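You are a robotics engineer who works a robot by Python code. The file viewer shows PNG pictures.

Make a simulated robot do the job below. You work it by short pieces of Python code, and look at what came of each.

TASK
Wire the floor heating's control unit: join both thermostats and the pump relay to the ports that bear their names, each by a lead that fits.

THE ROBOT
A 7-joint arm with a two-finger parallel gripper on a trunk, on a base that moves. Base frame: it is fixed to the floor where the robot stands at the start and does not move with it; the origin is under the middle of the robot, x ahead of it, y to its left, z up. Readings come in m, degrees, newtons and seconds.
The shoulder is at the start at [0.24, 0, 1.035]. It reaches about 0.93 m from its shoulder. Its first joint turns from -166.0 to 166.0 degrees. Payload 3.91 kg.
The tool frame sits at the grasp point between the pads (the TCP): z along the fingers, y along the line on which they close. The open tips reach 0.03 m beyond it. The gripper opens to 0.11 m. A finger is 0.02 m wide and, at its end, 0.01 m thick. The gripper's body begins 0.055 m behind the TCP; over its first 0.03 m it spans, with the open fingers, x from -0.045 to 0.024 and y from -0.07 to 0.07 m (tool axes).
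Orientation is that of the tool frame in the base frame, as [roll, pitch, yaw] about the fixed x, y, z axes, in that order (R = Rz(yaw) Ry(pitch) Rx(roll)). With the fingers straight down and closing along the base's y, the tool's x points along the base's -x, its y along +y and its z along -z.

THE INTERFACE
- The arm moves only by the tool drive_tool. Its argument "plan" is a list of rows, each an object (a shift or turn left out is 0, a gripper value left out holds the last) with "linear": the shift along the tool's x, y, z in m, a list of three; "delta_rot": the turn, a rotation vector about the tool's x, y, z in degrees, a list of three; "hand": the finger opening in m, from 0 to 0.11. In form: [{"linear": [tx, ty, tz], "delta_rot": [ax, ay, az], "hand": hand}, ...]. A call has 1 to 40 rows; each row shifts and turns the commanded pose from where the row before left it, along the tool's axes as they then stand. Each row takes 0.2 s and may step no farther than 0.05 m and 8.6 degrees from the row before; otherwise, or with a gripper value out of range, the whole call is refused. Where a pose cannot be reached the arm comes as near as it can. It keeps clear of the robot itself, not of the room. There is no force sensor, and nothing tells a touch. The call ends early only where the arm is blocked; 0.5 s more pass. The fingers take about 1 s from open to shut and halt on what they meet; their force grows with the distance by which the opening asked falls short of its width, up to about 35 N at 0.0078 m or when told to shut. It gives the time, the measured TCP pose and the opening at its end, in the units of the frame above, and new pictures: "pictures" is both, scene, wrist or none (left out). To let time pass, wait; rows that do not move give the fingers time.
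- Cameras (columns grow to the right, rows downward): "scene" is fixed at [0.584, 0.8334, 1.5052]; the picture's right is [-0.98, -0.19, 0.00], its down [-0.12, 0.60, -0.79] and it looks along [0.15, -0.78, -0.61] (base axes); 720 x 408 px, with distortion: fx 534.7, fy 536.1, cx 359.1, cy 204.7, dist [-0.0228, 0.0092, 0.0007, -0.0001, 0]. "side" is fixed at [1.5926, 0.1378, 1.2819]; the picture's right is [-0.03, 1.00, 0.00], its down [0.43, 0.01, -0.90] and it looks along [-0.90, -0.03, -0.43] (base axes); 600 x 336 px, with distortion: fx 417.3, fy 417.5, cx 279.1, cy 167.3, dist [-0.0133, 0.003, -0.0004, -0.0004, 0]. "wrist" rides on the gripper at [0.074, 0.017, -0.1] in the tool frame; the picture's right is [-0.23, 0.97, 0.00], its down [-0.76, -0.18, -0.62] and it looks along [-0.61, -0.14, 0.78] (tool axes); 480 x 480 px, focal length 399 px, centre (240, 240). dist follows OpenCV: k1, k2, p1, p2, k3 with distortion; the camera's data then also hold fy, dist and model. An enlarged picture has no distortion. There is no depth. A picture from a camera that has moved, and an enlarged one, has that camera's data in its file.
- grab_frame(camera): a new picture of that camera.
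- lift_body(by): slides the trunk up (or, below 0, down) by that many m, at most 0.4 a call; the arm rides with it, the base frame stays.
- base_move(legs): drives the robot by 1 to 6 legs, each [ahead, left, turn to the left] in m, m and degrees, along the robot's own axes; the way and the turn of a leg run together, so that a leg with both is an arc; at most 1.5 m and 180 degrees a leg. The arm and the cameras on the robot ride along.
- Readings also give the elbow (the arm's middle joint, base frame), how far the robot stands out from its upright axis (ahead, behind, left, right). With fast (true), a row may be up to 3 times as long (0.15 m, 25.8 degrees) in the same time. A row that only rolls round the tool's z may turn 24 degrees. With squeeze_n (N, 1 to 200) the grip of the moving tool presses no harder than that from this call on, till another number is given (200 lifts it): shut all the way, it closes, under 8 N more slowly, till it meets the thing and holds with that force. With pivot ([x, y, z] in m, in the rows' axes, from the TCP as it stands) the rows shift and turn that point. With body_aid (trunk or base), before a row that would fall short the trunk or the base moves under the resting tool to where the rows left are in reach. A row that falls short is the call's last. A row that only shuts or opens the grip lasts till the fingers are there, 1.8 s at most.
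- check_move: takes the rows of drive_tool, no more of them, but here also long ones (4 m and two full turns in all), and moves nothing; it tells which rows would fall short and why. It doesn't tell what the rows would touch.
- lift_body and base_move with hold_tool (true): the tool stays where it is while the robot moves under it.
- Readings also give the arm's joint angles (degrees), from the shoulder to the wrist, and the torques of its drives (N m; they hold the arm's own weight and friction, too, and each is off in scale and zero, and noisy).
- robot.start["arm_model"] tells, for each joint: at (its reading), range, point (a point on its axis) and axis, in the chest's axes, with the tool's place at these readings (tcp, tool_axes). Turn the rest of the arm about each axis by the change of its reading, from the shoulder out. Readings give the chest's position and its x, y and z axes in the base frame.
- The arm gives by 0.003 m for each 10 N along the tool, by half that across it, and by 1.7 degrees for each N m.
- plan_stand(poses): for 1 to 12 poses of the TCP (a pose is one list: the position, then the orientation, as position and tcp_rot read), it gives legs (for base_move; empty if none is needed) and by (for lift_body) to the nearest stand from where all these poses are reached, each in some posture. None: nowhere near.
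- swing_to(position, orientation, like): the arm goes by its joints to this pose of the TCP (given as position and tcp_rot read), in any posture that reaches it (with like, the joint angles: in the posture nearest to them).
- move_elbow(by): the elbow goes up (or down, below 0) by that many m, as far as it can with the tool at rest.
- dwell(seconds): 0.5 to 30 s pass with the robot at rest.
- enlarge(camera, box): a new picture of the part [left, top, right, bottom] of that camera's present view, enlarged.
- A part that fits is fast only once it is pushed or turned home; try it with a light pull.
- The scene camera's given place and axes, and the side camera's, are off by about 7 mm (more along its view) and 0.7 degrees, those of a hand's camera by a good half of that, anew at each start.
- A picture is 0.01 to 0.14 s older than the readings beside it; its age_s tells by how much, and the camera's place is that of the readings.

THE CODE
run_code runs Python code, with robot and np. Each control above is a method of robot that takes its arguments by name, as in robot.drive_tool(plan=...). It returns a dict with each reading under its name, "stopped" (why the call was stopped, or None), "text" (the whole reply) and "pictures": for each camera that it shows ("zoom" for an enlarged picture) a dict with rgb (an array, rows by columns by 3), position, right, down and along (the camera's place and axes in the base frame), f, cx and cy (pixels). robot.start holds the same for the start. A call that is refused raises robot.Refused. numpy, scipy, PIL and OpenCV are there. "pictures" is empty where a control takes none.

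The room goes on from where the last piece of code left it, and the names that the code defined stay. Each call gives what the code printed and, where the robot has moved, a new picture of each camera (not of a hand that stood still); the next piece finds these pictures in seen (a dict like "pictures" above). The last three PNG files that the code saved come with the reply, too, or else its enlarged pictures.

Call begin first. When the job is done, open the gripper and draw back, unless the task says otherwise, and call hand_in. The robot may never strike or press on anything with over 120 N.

Request:
begin()

```text
The code runs in /workdir/runs/start0.
t: 0.0
position: [0.4068, 0.3778, 1.104]
tcp_rot: [-180.0, 0.0, -180.0]
grip_width: 0.1099
joint angles: [-7.7, 112.1, -63.8, 104.6, -60.7, 107.5, -57.9]
joint torques: [1.05, 14.53, 8.27, -3.17, 0.04, -0.27, -0.12]
elbow: [0.5623, 0.0746, 1.1834]
trunk travel left (down, up): [-0.55, 0.132]
robot x, y, heading: [0.0013, -0.0011, 0.0]
stands out: [0.635, 0.34, 0.448, 0.34]
chest position: [0.1392, -0.0014, 1.0345]
chest axes: [[1.0, 0.0, 0.0], [0.0, 1.0, 0.0], [0.0, 0.0, 1.0]]
at 0 s; pictures: scene, wrist, side
```

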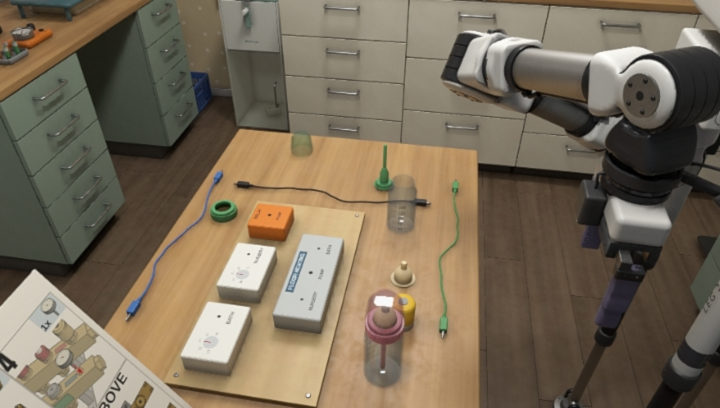

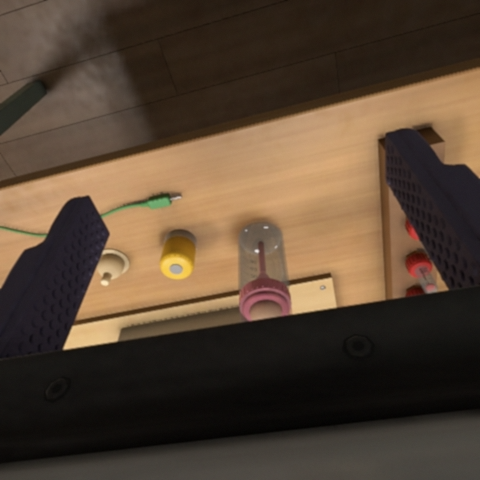

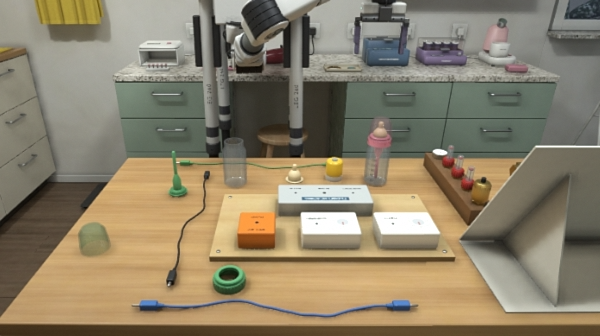

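```python
print(robot.start.keys())
print(robot.start['arm_model'])
for k,v in robot.start['pictures'].items():
    print(k,{a:b for a,b in v.items() if a!='rgb'})
from PIL import Image
def save(p,name): Image.fromarray(np.asarray(p['rgb']).astype(np.uint8)).save(name)
r=robot.enlarge(camera='scene',box=[170,190,380,400]);save(r['pictures']['zoom'],'a.png')
print({a:b for a,b in r['pictures']['zoom'].items() if a!='rgb'}, r['pictures']['zoom']['rgb'].shape)
r=robot.enlarge(camera='side',box=[220,170,450,270]);save(r['pictures']['zoom'],'b.png')
r=robot.enlarge(camera='scene',box=[110,140,480,350]);save(r['pictures']['zoom'],'c.png')
```

```text
dict_keys(['stopped', 'text', 't', 'position', 'tcp_rot', 'grip_width', 'joint angles', 'joint torques', 'elbow', 'trunk travel left (down, up)', 'robot x, y, heading', 'stands out', 'chest position', 'chest axes', 'pictures', 'arm_model'])
{'at': [-7.68, 112.09, -63.83, 104.6, -60.67, 107.48, -57.93], 'range': [[-164.0, 164.0], [-66.0, 124.0], [-147.0, 147.0], [2.0, 147.0], [-164.0, 164.0], [-115.0, 115.0], [-172.0, 172.0]], 'point': [[0.1, 0.0, 0.1], [0.1, 0.0, 0.0], [0.1992, 0.0134, 0.0406], [0.4206, 0.0752, 0.1498], [0.391, 0.1802, 0.2009], [0.267, 0.378, 0.2745], [0.267, 0.378, 0.2045]], 'axis': [[0.0, 0.0, -1.0], [0.1336, -0.991, 0.0], [0.9183, 0.1238, 0.376], [-0.2756, -0.4821, 0.8316], [-0.5065, 0.8081, 0.3006], [-0.8473, -0.5312, 0.0003], [-0.0003, 0.0, -1.0]], 'slides': [False, False, False, False, False, False, False], 'tcp': [0.267, 0.378, 0.0695], 'tool_axes': [[-1.0, -0.0003, 0.0003], [-0.0003, 1.0, 0.0], [-0.0003, 0.0, -1.0]]}
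scene {'position': array([0.584 , 0.8334, 1.5052]), 'right': array([-0.9809, -0.1946,  0.    ]), 'down': array([-0.1193,  0.6012, -0.7901]), 'along': array([ 0.1538, -0.775 , -0.6129]), 'f': 534.7, 'cx': 359.1, 'cy': 204.7, 'fy': 536.1, 'dist': array([-0.0228,  0.0092,  0.0007, -0.0001,  0.    ]), 'model': 'radial', 'age_s': 0.046}
wrist {'position': array([0.3343, 0.3956, 1.2059]), 'right': array([2.274e-01, 9.738e-01, 9.000e-04]), 'down': array([ 0.7624, -0.1786,  0.622 ]), 'along': array([ 0.6059, -0.1408, -0.783 ]), 'f': 398.6, 'cx': 240.0, 'cy': 240.0, 'age_s': 0.037}
side {'position': array([1.5926, 0.1378, 1.2819]), 'right': array([-0.0345,  0.9994,  0.    ]), 'down': array([ 0.4307,  0.0149, -0.9024]), 'along': array([-0.9018, -0.0311, -0.431 ]), 'f': 417.3, 'cx': 279.1, 'cy': 167.3, 'fy': 417.5, 'dist': array([-0.0133,  0.003 , -0.0004, -0.0004,  0.    ]), 'model': 'radial', 'age_s': 0.043}
{'position': array([0.584 , 0.8334, 1.5052]), 'right': array([-0.9809, -0.1946,  0.    ]), 'down': array([-0.1193,  0.6012, -0.7901]), 'along': array([ 0.1538, -0.775 , -0.6129]), 'f': 1045.4, 'cx': 525.2, 'cy': 28.8, 'age_s': 0.046} (411, 720, 3)
at 0 s; pictures: a.png, b.png, c.png
```

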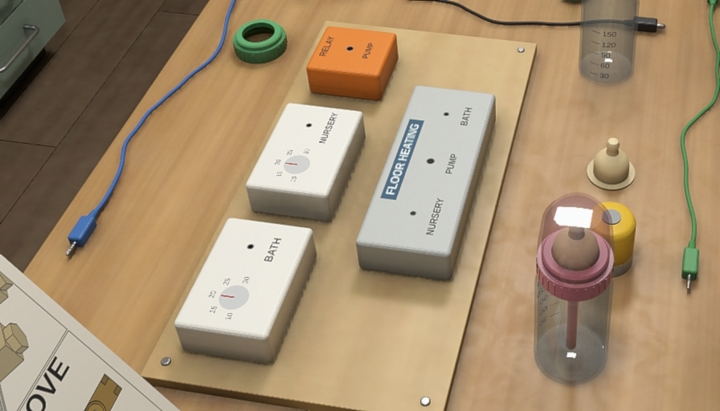

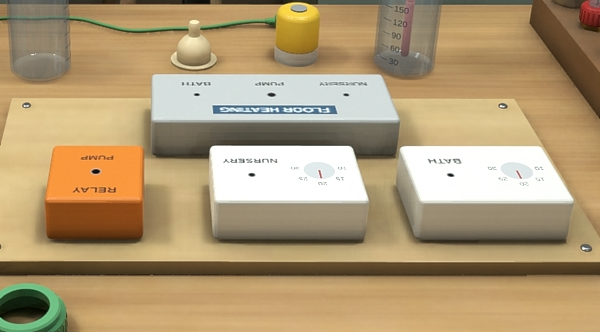

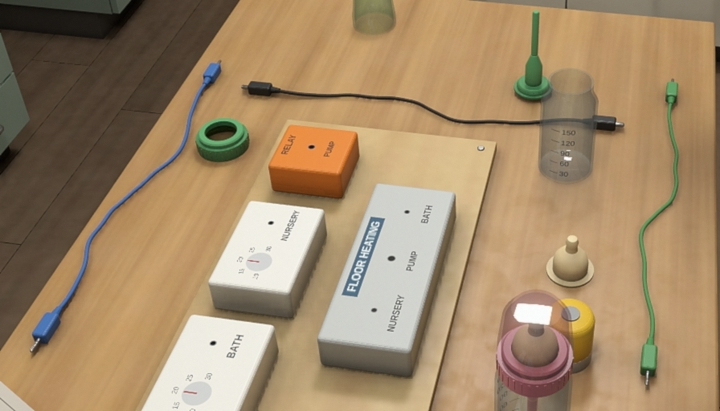

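```python
import cv2
def zoom(cam,c,h,name=None):
    r=robot.enlarge(camera=cam,box=[c[0]-h,c[1]-h,c[0]+h,c[1]+h])
    p=r['pictures']['zoom']
    if name: save(p,name)
    return p
def tile(ims,n=3,s=400):
    ims=[cv2.resize(np.asarray(i).astype(np.uint8),(s,s),interpolation=cv2.INTER_CUBIC) for i in ims]
    while len(ims)%n: ims.append(np.zeros((s,s,3),np.uint8))
    return np.vstack([np.hstack(ims[i:i+n]) for i in range(0,len(ims),n)])
ps=[zoom('scene',c,25) for c in [(218,177),(133,310),(243,185),(421,203),(455,186),(444,327)]]
print([p['rgb'].shape for p in ps],ps[0]['f'])
Image.fromarray(tile([p['rgb'] for p in ps])).save('a.png')
ps2=[zoom('side',c,25) for c in [(148,305),(402,305),(172,277),(207,176),(186,163),(333,166)]]
Image.fromarray(tile([p['rgb'] for p in ps2])).save('b.png')
```

```text
[(411, 720, 3), (411, 720, 3), (411, 720, 3), (411, 720, 3), (411, 720, 3), (411, 720, 3)] 4399.7
at 0 s; pictures: a.png, b.png
```

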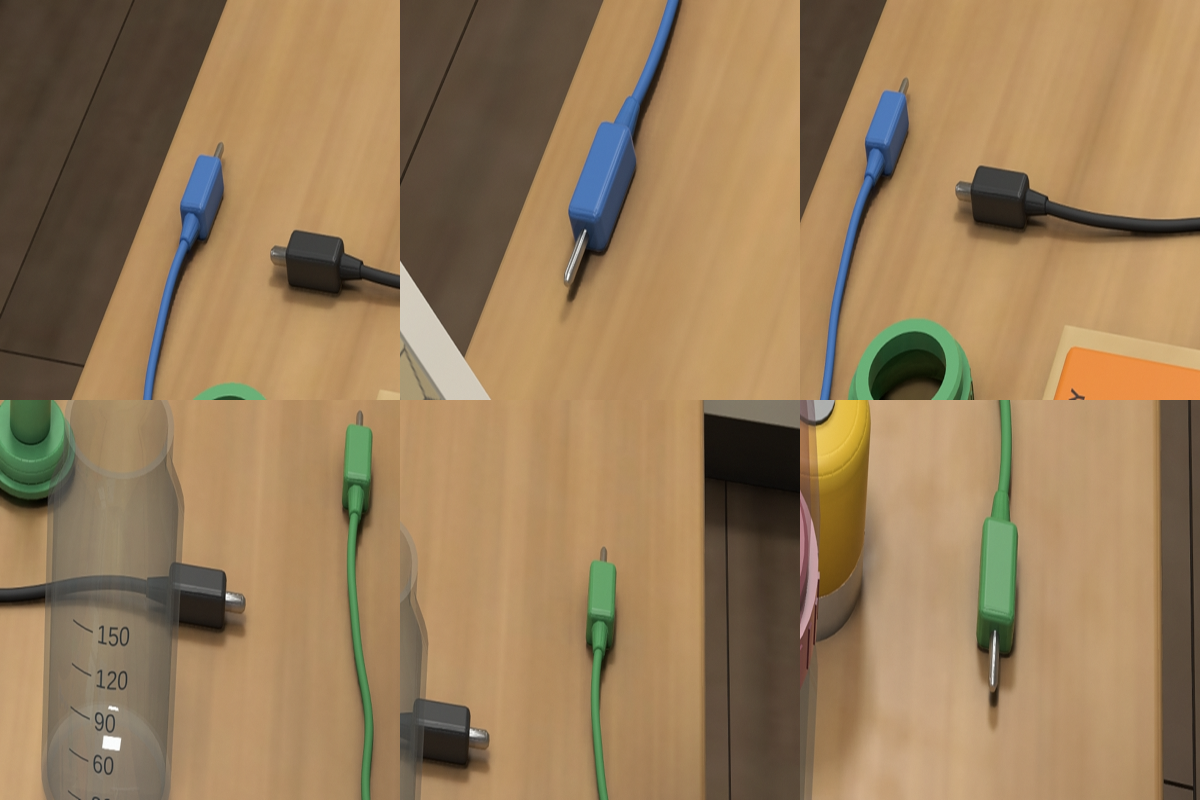

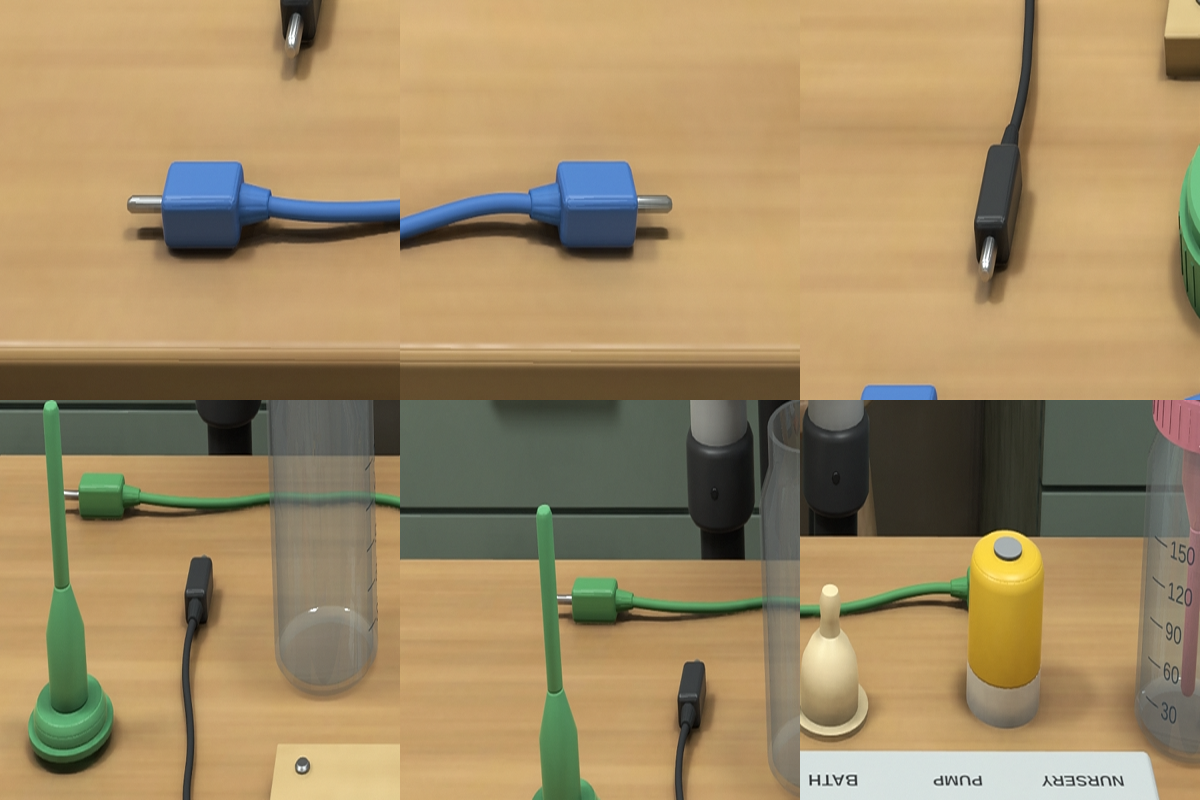

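```python
def ray(p,uv):
    uv=np.array(uv,float)
    if 'dist' in p and p.get('dist') is not None:
        K=np.array([[p['f'],0,p['cx']],[0,p.get('fy',p['f']),p['cy']],[0,0,1]])
        x,y=cv2.undistortPoints(uv.reshape(1,1,2),K,np.array(p['dist'],float)).ravel()
    else:
        x=(uv[0]-p['cx'])/p['f'];y=(uv[1]-p['cy'])/p.get('fy',p['f'])
    d=np.array(p['along'])+x*np.array(p['right'])+y*np.array(p['down'])
    return np.array(p['position']),d/np.linalg.norm(d)
def onz(p,uv,z):
    o,d=ray(p,uv);return o+d*(z-o[2])/d[2]
def tri(obs):
    A=np.zeros((3,3));b=np.zeros(3);rs=[ray(p,uv) for p,uv in obs]
    for o,d in rs:
        M=np.eye(3)-np.outer(d,d);A+=M;b+=M@o
    X=np.linalg.solve(A,b)
    return X,[np.linalg.norm(np.cross(X-o,d)) for o,d in rs]
def proj(p,X):
    v=np.array(X)-p['position'];x=v@p['right']/(v@p['along']);y=v@p['down']/(v@p['along'])
    if 'dist' in p:
        k1,k2,p1,p2,k3=p['dist'];r2=x*x+y*y;s=1+k1*r2+k2*r2*r2
        x,y=x*s+2*p1*x*y+p2*(r2+2*x*x),y*s+p1*(r2+2*y*y)+2*p2*x*y
    return np.array([p['cx']+p['f']*x,p['cy']+p.get('fy',p['f'])*y])
np.set_printoptions(precision=4,suppress=True)
S0=robot.start['pictures']['scene'];D0=robot.start['pictures']['side']
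zs=robot.enlarge(camera='scene',box=[170,190,380,400])['pictures']['zoom']
zd=robot.enlarge(camera='side',box=[220,170,450,270])['pictures']['zoom']
def dark(p,uv,h=8):
    g=p['rgb'].astype(float).max(2);u,v=int(round(uv[0])),int(round(uv[1]))
    w=g[v-h:v+h+1,u-h:u+h+1];m=np.clip(np.median(w)*0.6-w,0,None)
    yy,xx=np.mgrid[v-h:v+h+1,u-h:u+h+1]
    return np.array([(m*xx).sum()/m.sum(),(m*yy).sum()/m.sum()])
ports={'relay':((350,48),(96,171)),'tN':((309,125),(251,175)),'tB':((250,246),(450,175)),'cB':((446,114),(197,94)),'cP':((430,161),(271,94)),'cN':((413,213),(346,94))}
P0={}
for k,(a,b) in ports.items():
    X,e=tri([(zs,dark(zs,a)),(zd,dark(zd,b))]);P0[k]=X;print(k,X,np.array(e))
for k,(a,b) in {'blueA':((218,177),(148,305)),'blueB':((133,309),(402,305)),'blackA':((243,185),(172,277)),'blackB':((421,203),(207,176)),'greenA':((455,186),(186,163))}.items():
    print(k,*tri([(S0,a),(D0,b)]))
```

```text
relay [0.9172 0.0691 0.8448] [0.0036 0.0036]
tN [0.918  0.1834 0.8449] [0.0036 0.0036]
tB [0.914  0.3284 0.8448] [0.0035 0.0035]
cB [0.7979 0.1436 0.8445] [0.0033 0.0033]
cP [0.7961 0.2058 0.8445] [0.0033 0.0033]
cN [0.7943 0.2678 0.8444] [0.0033 0.0033]
blueA [ 1.0983 -0.0888  0.8029] [np.float64(0.002852007781606579), np.float64(0.0028520077816066216)]
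blueB [1.0854 0.3114 0.8038] [np.float64(0.003756873941241157), np.float64(0.0037568739412413782)]
blackA [ 1.0304 -0.069   0.803 ] [np.float64(0.0035409869029304542), np.float64(0.0035409869029303007)]
blackB [ 0.6319 -0.085   0.7986] [np.float64(0.004436895406970015), np.float64(0.004436895406970249)]
greenA [ 0.5634 -0.1558  0.803 ] [np.float64(0.0045796355898801875), np.float64(0.004579635589879775)]
at 0 s; pictures: 017_zoom.png, 018_zoom.png
```

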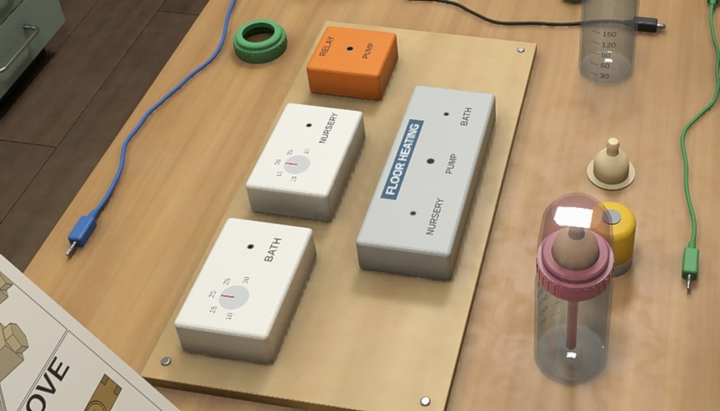

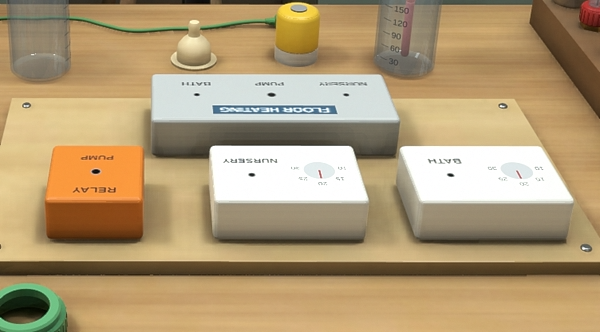

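```python
def sq(p):
    a=p['rgb'];h,w=a.shape[:2];s=min(h,w);return a[(h-s)//2:(h-s)//2+s,(w-s)//2:(w-s)//2+s]
ims=[]
for k in ['relay','cP','tN','cN','tB','cB']:
    c=proj(S0,P0[k]);p=zoom('scene',c,15);ims.append(sq(p))
    uv=dark(p,proj(p,P0[k]),40);g=p['rgb'].max(2)[int(uv[1])-35:int(uv[1])+35,int(uv[0])-35:int(uv[0])+35]
    d=(P0[k]-p['position'])@p['along'];o,r_=ray(p,uv)
    print(k,p['f'],2*np.sqrt((g<60).sum()/abs(r_[2])/np.pi)*d/p['f']*1000)
Image.fromarray(tile(ims)).save('a.png')
save(robot.enlarge(camera='scene',box=[540,150,720,380])['pictures']['zoom'],'b.png')
save(robot.enlarge(camera='side',box=[170,0,450,170])['pictures']['zoom'],'c.png')
```

```text
relay 7340.9 6.208796881273504
cP 7361.1 0.8266859988736528
tN 7340.9 4.257453686931881
cN 7320.9 0.0
tB 7300.9 4.3756815989418465
cB 7361.1 4.03779926473375
at 0 s; pictures: a.png, b.png, c.png
```

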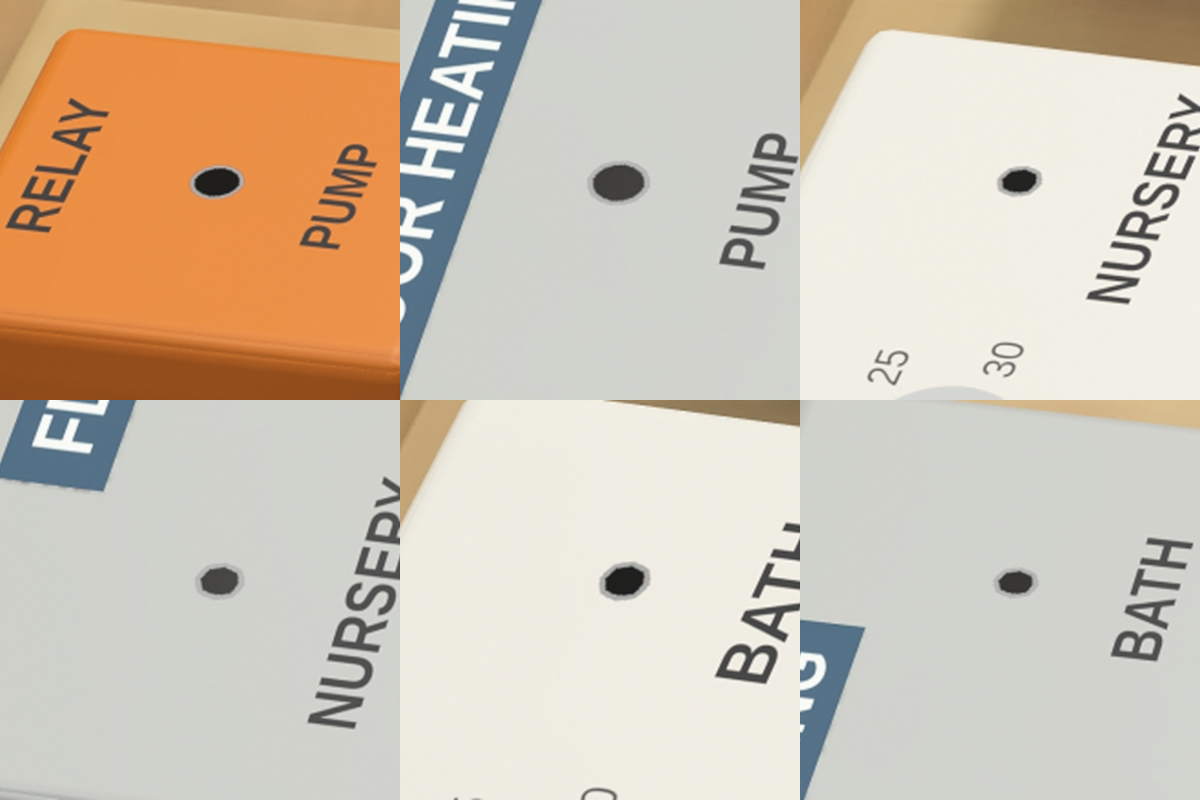

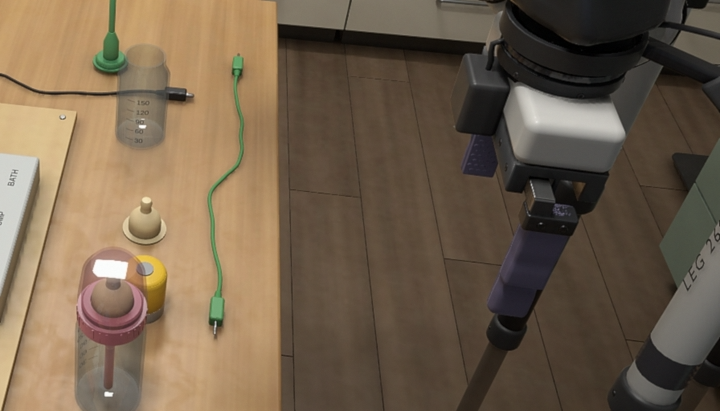

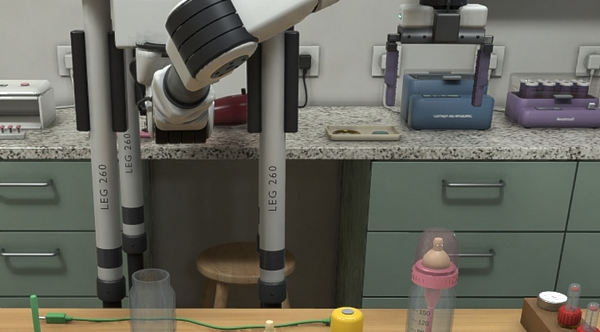

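```python
ZT=0.794
def projN(p,X):
    v=X-p['position'];a=v@p['along'];x=v@p['right']/a;y=v@p['down']/a
    if 'dist' in p:
        k1,k2,p1,p2,k3=p['dist'];r2=x*x+y*y;s=1+k1*r2+k2*r2*r2
        x,y=x*s+2*p1*x*y+p2*(r2+2*x*x),y*s+p1*(r2+2*y*y)+2*p2*x*y
    return np.stack([p['cx']+p['f']*x,p['cy']+p.get('fy',p['f'])*y],-1)
def top(p,z=ZT,xr=(0.45,1.2),yr=(-0.4,0.65),res=0.001,grid=0.1):
    xs=np.arange(xr[1],xr[0],-res);ys=np.arange(yr[1],yr[0],-res)
    X=np.stack(np.broadcast_arrays(xs[:,None],ys[None,:],z),-1)
    uv=projN(p,X).astype(np.float32)
    im=cv2.remap(np.asarray(p['rgb']).astype(np.uint8),uv[...,0],uv[...,1],cv2.INTER_CUBIC)
    for x in np.arange(np.ceil(xr[0]/grid)*grid,xr[1],grid):
        r=int(round((xr[1]-x)/res));im[r:r+1,::3]=255;cv2.putText(im,'%.2f'%x,(2,r-2),0,0.4,(255,255,0))
    for y in np.arange(np.ceil(yr[0]/grid)*grid,yr[1],grid):
        c=int(round((yr[1]-y)/res));im[::3,c:c+1]=255;cv2.putText(im,'%.2f'%y,(c+2,12),0,0.4,(255,255,0))
    return im
Image.fromarray(top(S0)).save('a.png');Image.fromarray(top(D0)).save('b.png')
for k,(a,b) in {'strawtop':((386,146),(173,151)),'bottletop':((403,181),(234,141)),'pinktop':((384,303),(381,119)),'teat':((404,263),(294,165)),'yellowtop':((405,299),(334,158)),'ringtop':((223,207),(229,273)),'captop':((301,135),(92,227)),'easelcorner':((35,270),(536,146))}.items():
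    print(k,*tri([(S0,a),(D0,b)]))
```

```text
strawtop [ 0.7185 -0.1375  0.9029] [np.float64(0.001350139097463681), np.float64(0.0013501390974637669)]
bottletop [ 0.6653 -0.0042  0.9095] [np.float64(0.0029951177017509168), np.float64(0.002995117701750901)]
pinktop [0.6459 0.347  0.9593] [np.float64(0.0008331403944655187), np.float64(0.0008331403944653054)]
teat [0.6406 0.141  0.8358] [np.float64(0.002234607695986674), np.float64(0.002234607695986693)]
yellowtop [0.6272 0.2409 0.8513] [np.float64(0.003184571910674521), np.float64(0.003184571910674441)]
ringtop [1.034  0.0313 0.8174] [np.float64(0.0032432213246877876), np.float64(0.00324322132468773)]
captop [ 0.9418 -0.2411  0.8427] [np.float64(0.0033663286430678013), np.float64(0.003366328643067885)]
easelcorner [1.0475 0.472  1.0611] [np.float64(0.0035645387313670606), np.float64(0.003564538731367083)]
at 0 s; pictures: a.png, b.png
```

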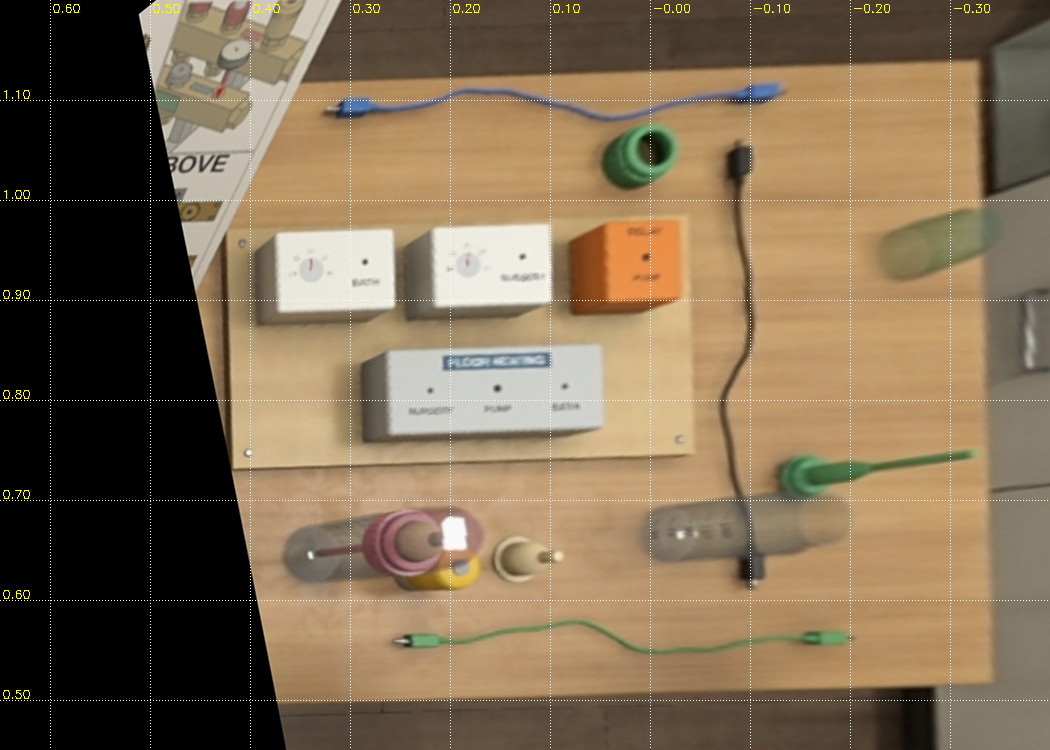

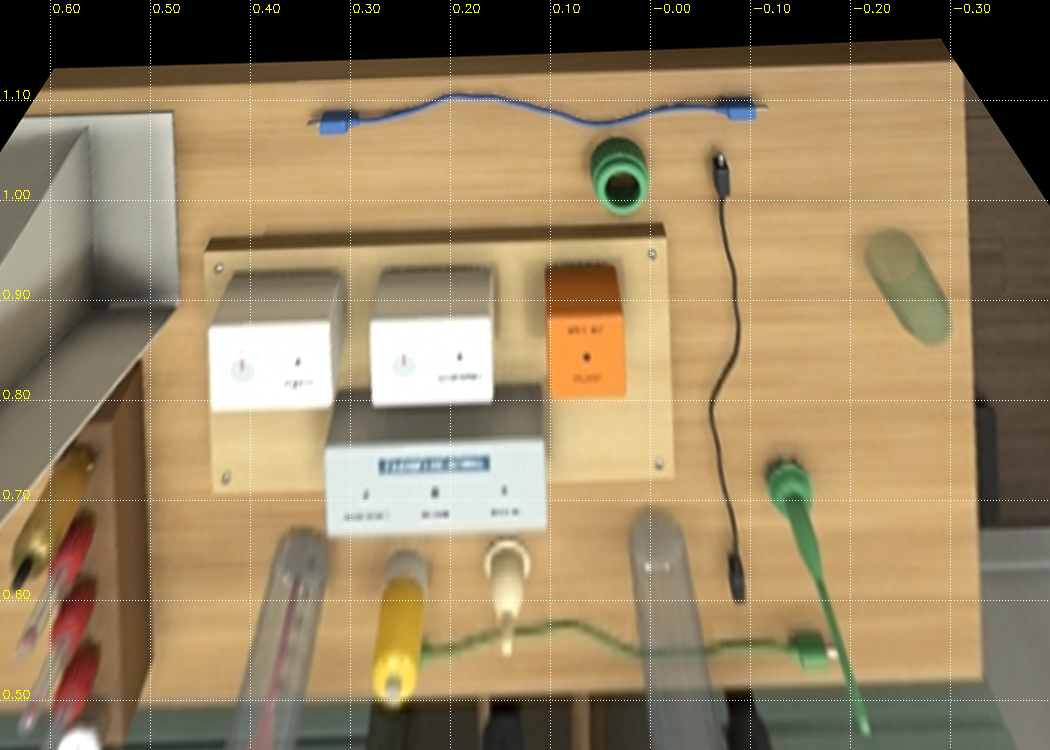

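```python
from scipy.spatial.transform import Rotation as Rot
from scipy.optimize import least_squares
AM=robot.start['arm_model'];Q0=np.array(AM['at']);RNG=np.array(AM['range']);PT=np.array(AM['point']);AX=np.array(AM['axis']);AX/=np.linalg.norm(AX,axis=1)[:,None]
print(np.array(AM['tool_axes']))
TA=Rot.from_matrix(np.array(AM['tool_axes']).T).as_matrix()
def rv(a,t):
    K=np.array([[0,-a[2],a[1]],[a[2],0,-a[0]],[-a[1],a[0],0]]);return np.eye(3)+np.sin(t)*K+(1-np.cos(t))*K@K
def fk(q,chest,hd=0):
    R=rv([0,0,1],np.radians(hd));t=np.array(chest,float);pts=[]
    for i in range(7):
        pts.append(R@PT[i]+t)
        Ri=rv(AX[i],np.radians(q[i]-Q0[i]));t=t+R@(PT[i]-Ri@PT[i]);R=R@Ri
    return R@np.array(AM['tcp'])+t,R@TA,np.array(pts)
print(fk(Q0,robot.start['chest position']))
print(np.linalg.norm(PT[3]-PT[1]),np.linalg.norm(PT[5]-PT[3]))
def ik(p,R,chest,q0,hd=0):
    def f(q):
        a,b,_=fk(q,chest,hd);return np.r_[(a-p)*1000,np.degrees(Rot.from_matrix(b@R.T).as_rotvec())*3,(q-q0)*0.003]
    s=least_squares(f,np.clip(q0,RNG[:,0]+3,RNG[:,1]-3),bounds=(RNG[:,0]+2,RNG[:,1]-2),max_nfev=60)
    return s.x,np.linalg.norm(s.fun[:6])
for uv in [(400,165),(520,175),(300,150),(125,230),(60,275),(190,125),(170,150),(565,400),(700,305),(720,290)]:
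    print(uv,onz(S0,uv,0))
print(tri([(S0,(604,337)),(D0,(211,157))]))
print(tri([(S0,(675,385)),(D0,(296,150))]))
for uv in [(10,110),(20,85),(0,100)]: print(onz(robot.start['pictures']['wrist'],uv,0.05))
pb=zoom('side',(402,305),25);save(pb,'a.png');print({a:b for a,b in pb.items() if a!='rgb'})
pg=zoom('scene',(444,327),20);save(pg,'b.png');print({a:b for a,b in pg.items() if a!='rgb'})
pk=zoom('scene',(243,185),20);save(pk,'c.png');print({a:b for a,b in pk.items() if a!='rgb'})
```

```text
[[-1.     -0.0003  0.0003]
 [-0.0003  1.      0.    ]
 [-0.0003  0.     -1.    ]]
(array([0.4062, 0.3766, 1.104 ]), array([[-1.    , -0.0003, -0.0003],
       [-0.0003,  1.    , -0.    ],
       [ 0.0003,  0.    , -1.    ]]), array([[ 0.2392, -0.0014,  1.1345],
       [ 0.2392, -0.0014,  1.0345],
       [ 0.3384,  0.012 ,  1.0751],
       [ 0.5598,  0.0738,  1.1843],
       [ 0.5302,  0.1788,  1.2354],
       [ 0.4062,  0.3766,  1.309 ],
       [ 0.4062,  0.3766,  1.239 ]]))
0.36177263578109387 0.36170552940202616
(400, 165) [ 0.8218 -1.4322  0.    ]
(520, 175) [ 0.2258 -1.4605  0.    ]
(300, 150) [ 1.3602 -1.4712  0.    ]
(125, 230) [ 1.925  -0.6969  0.    ]
(60, 275) [ 2.033  -0.3974  0.    ]
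(190, 125) [ 2.0516 -1.6081  0.    ]
(170, 150) [ 2.0382 -1.3384  0.    ]
(565, 400) [ 0.1341 -0.2182 -0.    ]
(700, 305) [-0.4026 -0.7216  0.    ]
(720, 290) [-0.5016 -0.8179  0.    ]
(array([ 0.1675, -0.1086,  0.5722]), [np.float64(0.08844210969077998), np.float64(0.08844210969077997)])
(array([0.1209, 0.1562, 0.6477]), [np.float64(0.0065900221400302305), np.float64(0.0065900221400304266)])
[ 0.5992 -0.3596  0.05  ]
[ 0.5416 -0.2907  0.05  ]
[ 0.5664 -0.3708  0.05  ]
{'position': array([1.5926, 0.1378, 1.2819]), 'right': array([-0.0345,  0.9994,  0.    ]), 'down': array([ 0.4307,  0.0149, -0.9024]), 'along': array([-0.9018, -0.0311, -0.431 ]), 'f': 2745.8, 'cx': -511.7, 'cy': -743.1, 'age_s': 0.043}
{'position': array([0.584 , 0.8334, 1.5052]), 'right': array([-0.9809, -0.1946,  0.    ]), 'down': array([-0.1193,  0.6012, -0.7901]), 'along': array([ 0.1538, -0.775 , -0.6129]), 'f': 5490.6, 'cx': -513.1, 'cy': -1048.9, 'age_s': 0.046}
{'position': array([0.584 , 0.8334, 1.5052]), 'right': array([-0.9809, -0.1946,  0.    ]), 'down': array([-0.1193,  0.6012, -0.7901]), 'along': array([ 0.1538, -0.775 , -0.6129]), 'f': 5513.2, 'cx': 1558.2, 'cy': 408.8, 'age_s': 0.046}
at 0 s; pictures: a.png, b.png, c.png
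```

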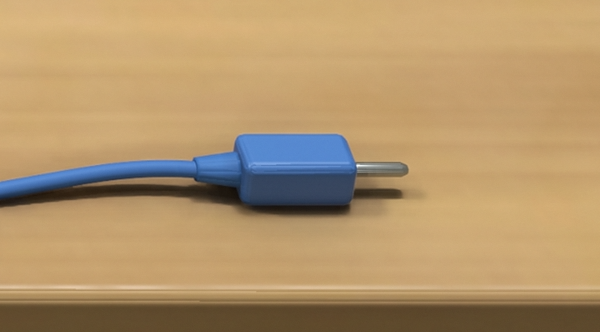

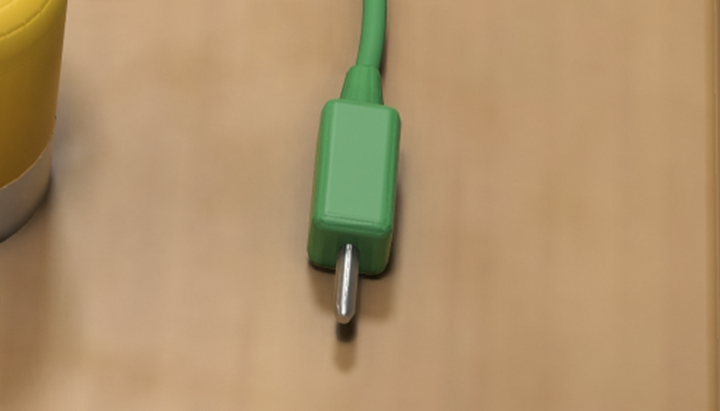

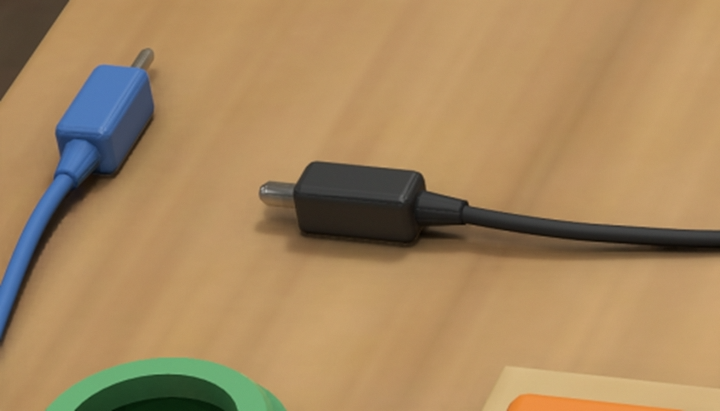

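```python
ST={'r':robot.start}
def upd(r):
    if 'position' in r: ST['r']=r
    return r
def pose(r=None):
    r=r or ST['r'];return np.array(r['position']),Rot.from_euler('xyz',r['tcp_rot'],degrees=True).as_matrix()
def eul(R): return Rot.from_matrix(R).as_euler('xyz',degrees=True).tolist()
def rows_to(p0,R0,p1,R1,step=0.03,ang=6,hand=None,nmin=1):
    w=Rot.from_matrix(R0.T@R1).as_rotvec();n=max(nmin,int(np.ceil(max(np.linalg.norm(p1-p0)/step,np.degrees(np.linalg.norm(w))/ang))))
    rows=[];R=R0.copy()
    for i in range(n):
        row={'linear':(R.T@(p1-p0)/n).tolist(),'delta_rot':np.degrees(w/n).tolist()}
        if hand is not None: row['hand']=hand
        rows.append(row);R=R@Rot.from_rotvec(w/n).as_matrix()
    return rows
def brief(r):
    print('t %.1f'%r['t'],'p',np.array(r['position']),'rot',r['tcp_rot'],'g',r['grip_width'],'q',r['joint angles'],'el',r['elbow'],'stop',r['stopped'])
def drive(rows,**kw):
    for i in range(0,len(rows),40):
        r=upd(robot.drive_tool(plan=rows[i:i+40],**kw))
        if r['stopped']: print('STOPPED',r['text']);break
    return r
def goto(p=None,R=None,step=0.03,ang=6,hand=None,v=True,**kw):
    p0,R0=pose();p=p0 if p is None else np.array(p,float);R=R0 if R is None else R
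    r=drive(rows_to(p0,R0,p,R,step,ang,hand),**kw)
    p1,R1=pose()
    if v: brief(r);print('  err mm',(p1-p)*1000,'deg',np.degrees(Rot.from_matrix(R1@R.T).as_rotvec()))
    return r
def Rz(a): return rv([0,0,1],np.radians(a))
def grab(c): return robot.grab_frame(camera=c)['pictures'][c]
p,R=pose()
r=goto(R=Rz(-100)@R,ang=8)
print(r['text'])
```

```text
t 3.1 p [0.4073 0.378  1.104 ] rot [-180.0, 0.1, 79.6] g 0.1099 q [-5.0, 117.3, -67.3, 104.5, -56.9, 102.5, 39.1] el [0.5486, 0.0573, 1.2134] stop None
  err mm [0.5 0.2 0. ] deg [-0.0984  0.0177 -0.4   ]
t: 3.1
position: [0.4073, 0.378, 1.104]
tcp_rot: [-180.0, 0.1, 79.6]
grip_width: 0.1099
joint angles: [-5.0, 117.3, -67.3, 104.5, -56.9, 102.5, 39.1]
joint torques: [0.99, 14.1, 8.04, -3.84, 0.05, -0.28, -0.13]
elbow: [0.5486, 0.0573, 1.2134]
joints allow a turn about the tool's z of: [130.0, -210.0]
trunk travel left (down, up): [-0.55, 0.132]
robot x, y, heading: [0.0013, -0.0011, 0.0]
stands out: [0.626, 0.34, 0.475, 0.34]
chest position: [0.1393, -0.0014, 1.0349]
chest axes: [[1.0, 0.0, -0.0002], [0.0, 1.0, 0.0], [0.0002, 0.0, 1.0]]
at 3 s; pictures: scene, wrist, side
```

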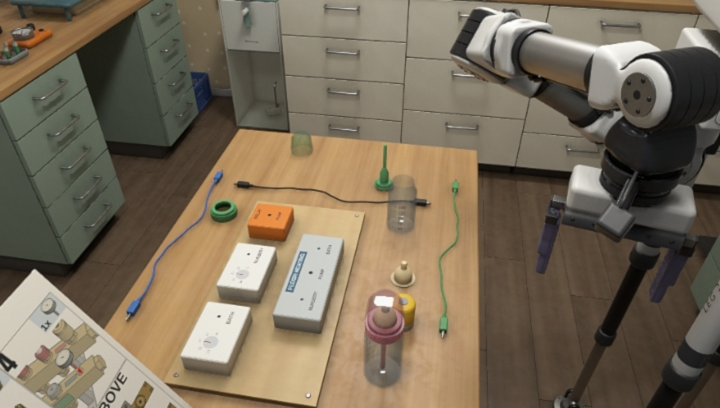

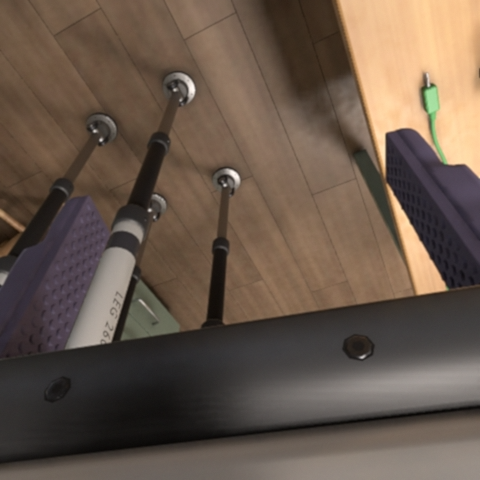

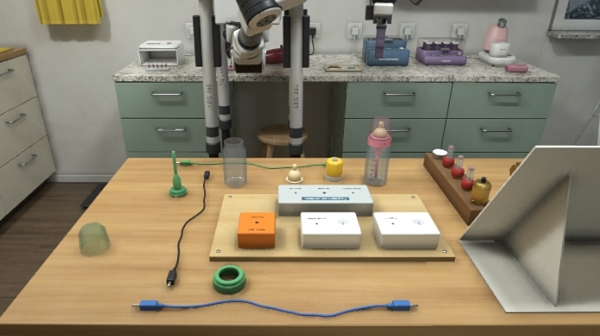

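```python
r=upd(robot.lift_body(by=0.11));brief(r)
r=upd(robot.base_move(legs=[[0.12,0.04,0]]));brief(r);print(r['text'])
def Rpick(az,th):
    a=np.radians(az);t=np.radians(th);u=np.array([np.cos(a),np.sin(a),0]);up=np.array([0,0,1.])
    z=u*np.sin(t)-up*np.cos(t);x=u*np.cos(t)+up*np.sin(t);return np.stack([x,np.cross(z,x),z],1)
def Rins(phi,th):
    a=np.radians(phi);t=np.radians(th);w=np.array([np.cos(a),np.sin(a),0]);dn=np.array([0,0,-1.])
    z=dn*np.sin(t)-w*np.cos(t);x=dn*np.cos(t)+w*np.sin(t);return np.stack([x,np.cross(z,x),z],1)
p,R=pose()
rows=rows_to(p,R,np.array([0.78,0.2,1.05]),Rins(90,90))
print(robot.check_move(plan=rows)['text'])
```

```text
t 5.0 p [0.4084 0.3785 1.2138] rot [-179.9, 0.2, 79.9] g 0.1099 q [-5.1, 117.1, -67.2, 104.6, -57.1, 102.6, 39.1] el [0.5515, 0.0586, 1.3229] stop None
t 6.8 p [0.5266 0.4186 1.2151] rot [-179.9, 0.1, 80.0] g 0.1099 q [-5.1, 117.1, -67.1, 104.5, -57.1, 102.7, 39.1] el [0.6671, 0.1039, 1.3186] stop None
t: 6.8
position: [0.5266, 0.4186, 1.2151]
tcp_rot: [-179.9, 0.1, 80.0]
grip_width: 0.1099
joint angles: [-5.1, 117.1, -67.1, 104.5, -57.1, 102.7, 39.1]
joint torques: [1.0, 13.78, 8.29, -3.72, 0.02, -0.26, -0.13]
elbow: [0.6671, 0.1039, 1.3186]
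trunk travel left (down, up): [-0.66, 0.022]
robot x, y, heading: [0.1201, 0.0379, 0.0]
stands out: [0.626, 0.34, 0.475, 0.34]
chest position: [0.2597, 0.0405, 1.1465]
chest axes: [[1.0, 0.0014, 0.0004], [-0.0014, 1.0, 0.0001], [-0.0004, -0.0001, 1.0]]
every row is in reach
at 7 s; pictures: scene, wrist, side
```

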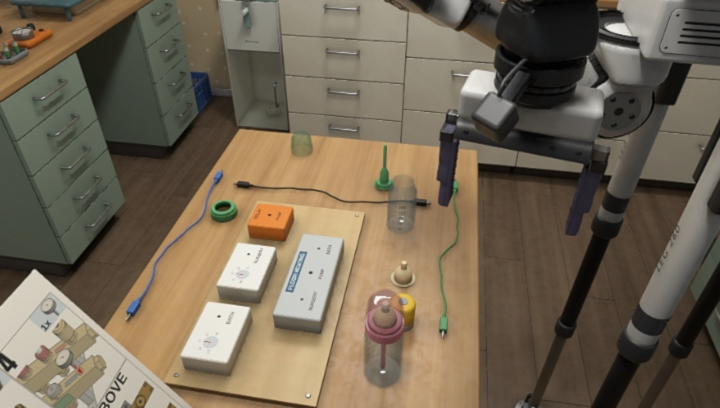

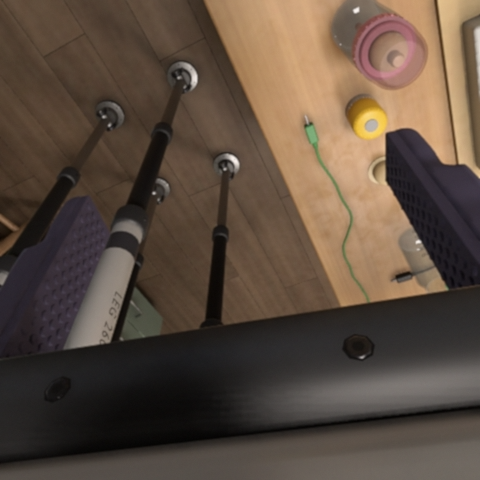

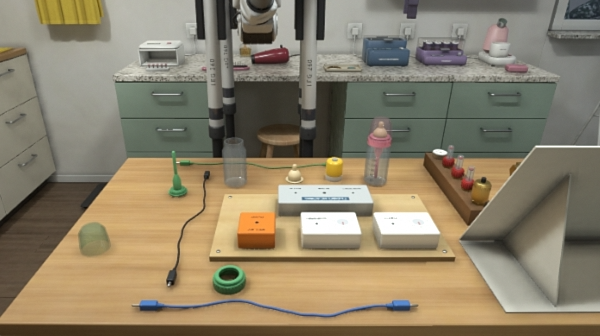

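```python
r=goto([0.85,0.2,1.15],Rins(90,90),step=0.04)
r=goto([0.85,0.2,0.97],Rins(90,90),step=0.03,hand=0.03)
CAL=[]
def snap():
    r=upd(robot.drive_tool(plan=[{}],pictures='both'))
    d={'r':r,'pose':pose(r),'wrist':r['pictures']['wrist'],'scene':r['pictures']['scene']};CAL.append(d);return d
d=snap();brief(d['r'])
def zoomat(cam,X,h,name=None):
    b={'scene':S0,'side':D0}.get(cam) or grab('wrist')
    c=proj(b,X);H,W=b['rgb'].shape[:2]
    x0=int(np.clip(c[0]-h,0,W-2*h));y0=int(np.clip(c[1]-h,0,H-2*h))
    p=robot.enlarge(camera=cam,box=[x0,y0,x0+2*h,y0+2*h])['pictures']['zoom']
    if name: save(p,name)
    return p
pa=zoomat('side',[0.85,0.2,1.07],85,'a.png');pb=zoomat('scene',[0.85,0.2,1.07],110,'b.png')
pc=zoomat('side',[0.85,0.2,0.975],30,'c.png')
for p_ in (pa,pb,pc): print(p_['f'],proj(p_,pose()[0]),(pose()[0]-p_['position'])@p_['along'])
```

```text
t 9.3 p [0.8512 0.2014 1.1495] rot [-179.9, -0.1, 90.1] g 0.1099 q [29.8, 106.7, -75.5, 90.5, -72.5, 103.6, -25.1] el [0.6714, -0.0996, 1.2593] stop None
  err mm [ 1.2  1.4 -0.5] deg [0.0999 0.1001 0.1001]
t 11.0 p [0.8491 0.1992 0.9694] rot [-179.9, 0.0, 90.1] g 0.0301 q [32.3, 94.2, -89.3, 100.2, -85.7, 89.8, -22.1] el [0.6814, -0.1203, 1.1733] stop None
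  err mm [-0.9 -0.8 -0.6] deg [-0.0001  0.1     0.1   ]
t 11.3 p [0.8488 0.1995 0.9695] rot [-179.9, 0.0, 90.2] g 0.0301 q [32.3, 94.2, -89.3, 100.3, -85.7, 89.8, -22.0] el [0.6814, -0.1203, 1.1733] stop None
813.0 [294.4583 265.23  ] 0.8034843700000001
997.6 [374.4535 305.451 ] 0.86032927
2310.0 [302.4548 181.3148] 0.8034843700000001
at 11 s; pictures: scene, wrist, side, a.png, b.png, c.png
```

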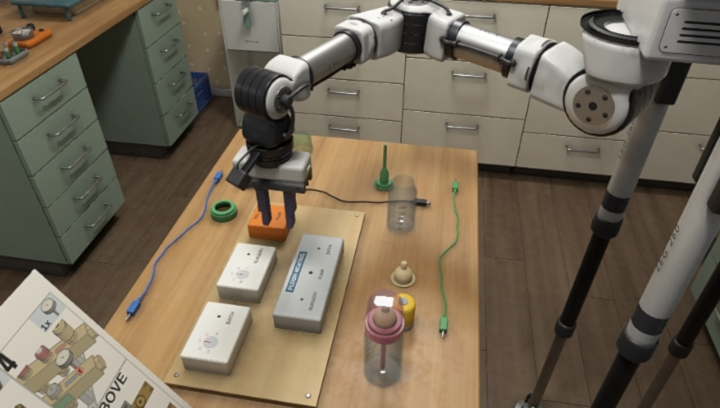

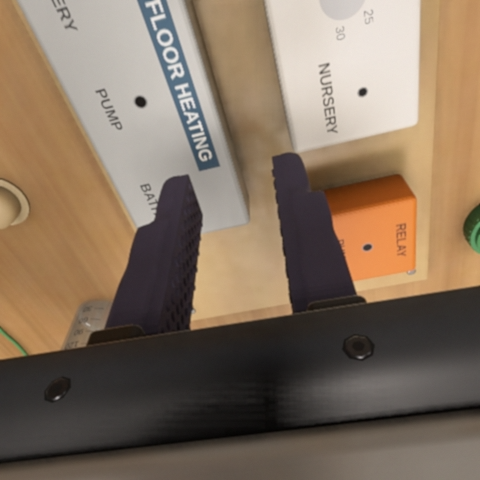

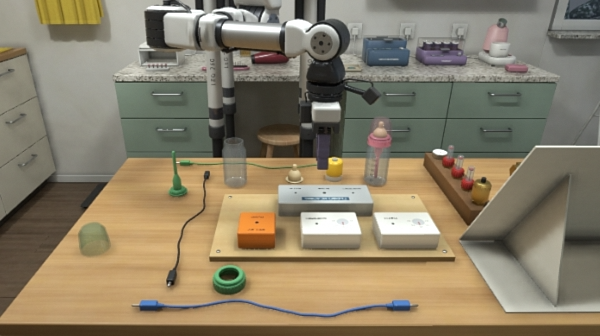

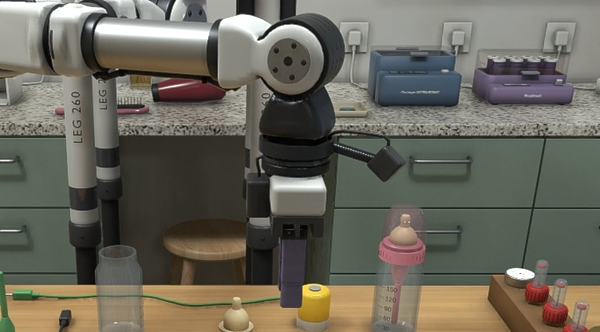

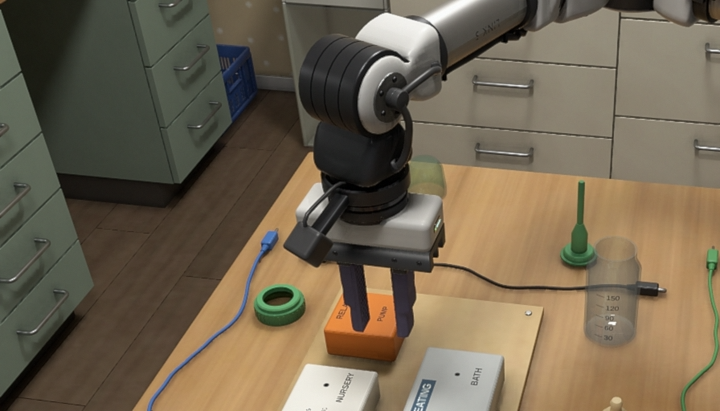

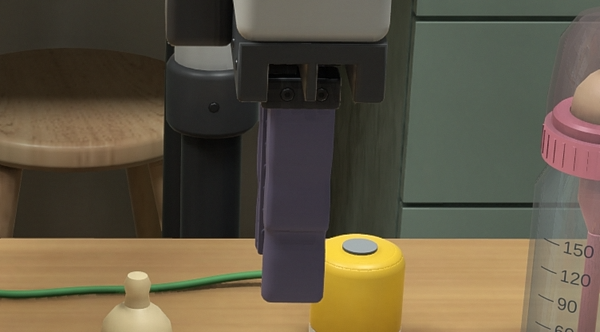

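```python
views=[([0.86,0.10,0.98],Rins(90,90)),([0.86,0.22,1.0],Rins(130,80)),([0.90,0.22,1.0],Rins(180,90)),([0.80,0.2,1.0],Rins(180,65)),([0.84,0.12,1.0],Rins(190,60)),([0.86,0.22,1.0],Rins(240,75)),([0.86,0.27,0.99],Rins(270,90))]
for p,R in views:
    r=goto(p,R,step=0.03,ang=7,hand=0.11);robot.dwell(seconds=0.5);snap()
Image.fromarray(tile([d['wrist']['rgb'] for d in CAL],4,400)).save('a.png')
```

```text
t 12.7 p [0.8602 0.0977 0.9828] rot [179.8, 0.0, 89.8] g 0.1101 q [45.2, 95.1, -88.0, 103.0, -84.8, 90.6, -31.7] el [0.6376, -0.1903, 1.1777] stop None
  err mm [ 0.2 -2.3  2.8] deg [-0.0003 -0.2    -0.2   ]
t 15.3 p [0.8595 0.2211 0.9971] rot [-179.8, 10.1, 129.9] g 0.1101 q [26.0, 99.6, -90.5, 98.4, -89.0, 93.7, -57.8] el [0.6955, -0.0834, 1.2049] stop None
  err mm [-0.5  1.1 -2.9] deg [-0.2031  0.0868 -0.1349]
t 18.0 p [0.9008 0.2214 1.0006] rot [180.0, -0.3, -180.0] g 0.1101 q [25.0, 95.1, -87.0, 86.2, -84.9, 93.4, -118.4] el [0.6971, -0.0791, 1.1833] stop None
  err mm [0.8 1.4 0.6] deg [0.  0.3 0. ]
t 20.1 p [0.8013 0.1991 1.0015] rot [179.5, 25.4, 179.7] g 0.1101 q [39.9, 99.6, -87.7, 126.2, -106.3, 84.7, -91.5] el [0.6528, -0.163, 1.2076] stop None
  err mm [ 1.3 -0.9  1.5] deg [ 0.4514 -0.4012 -0.0871]
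t 21.9 p [0.84   0.1174 0.9978] rot [-179.7, 29.9, -169.4] g 0.1101 q [54.8, 97.2, -88.3, 126.7, -110.5, 73.9, -113.9] el [0.5954, -0.2308, 1.1926] stop None
  err mm [ 0.  -2.6 -2.2] deg [-0.2736  0.0519  0.4502]
t 24.8 p [0.8572 0.2211 1.0006] rot [-180.0, 15.2, -120.0] g 0.1101 q [37.1, 96.7, -87.2, 105.3, -85.1, 76.0, -171.2] el [0.6668, -0.1458, 1.1894] stop None
  err mm [-2.8  1.1  0.6] deg [ 0.1732 -0.1     0.    ]
t 26.3 p [0.8585 0.224  1.0009] rot [-179.5, 14.2, -118.6] g 0.1101 q [35.4, 89.7, -80.9, 104.4, -90.3, 84.9, -172.2] el [0.6759, -0.1424, 1.1388] stop None
  err mm [ -1.5 -46.   10.9] deg [ 13.7797  -4.0311 -28.514 ]
at 27 s; pictures: scene, wrist, side, a.png
```

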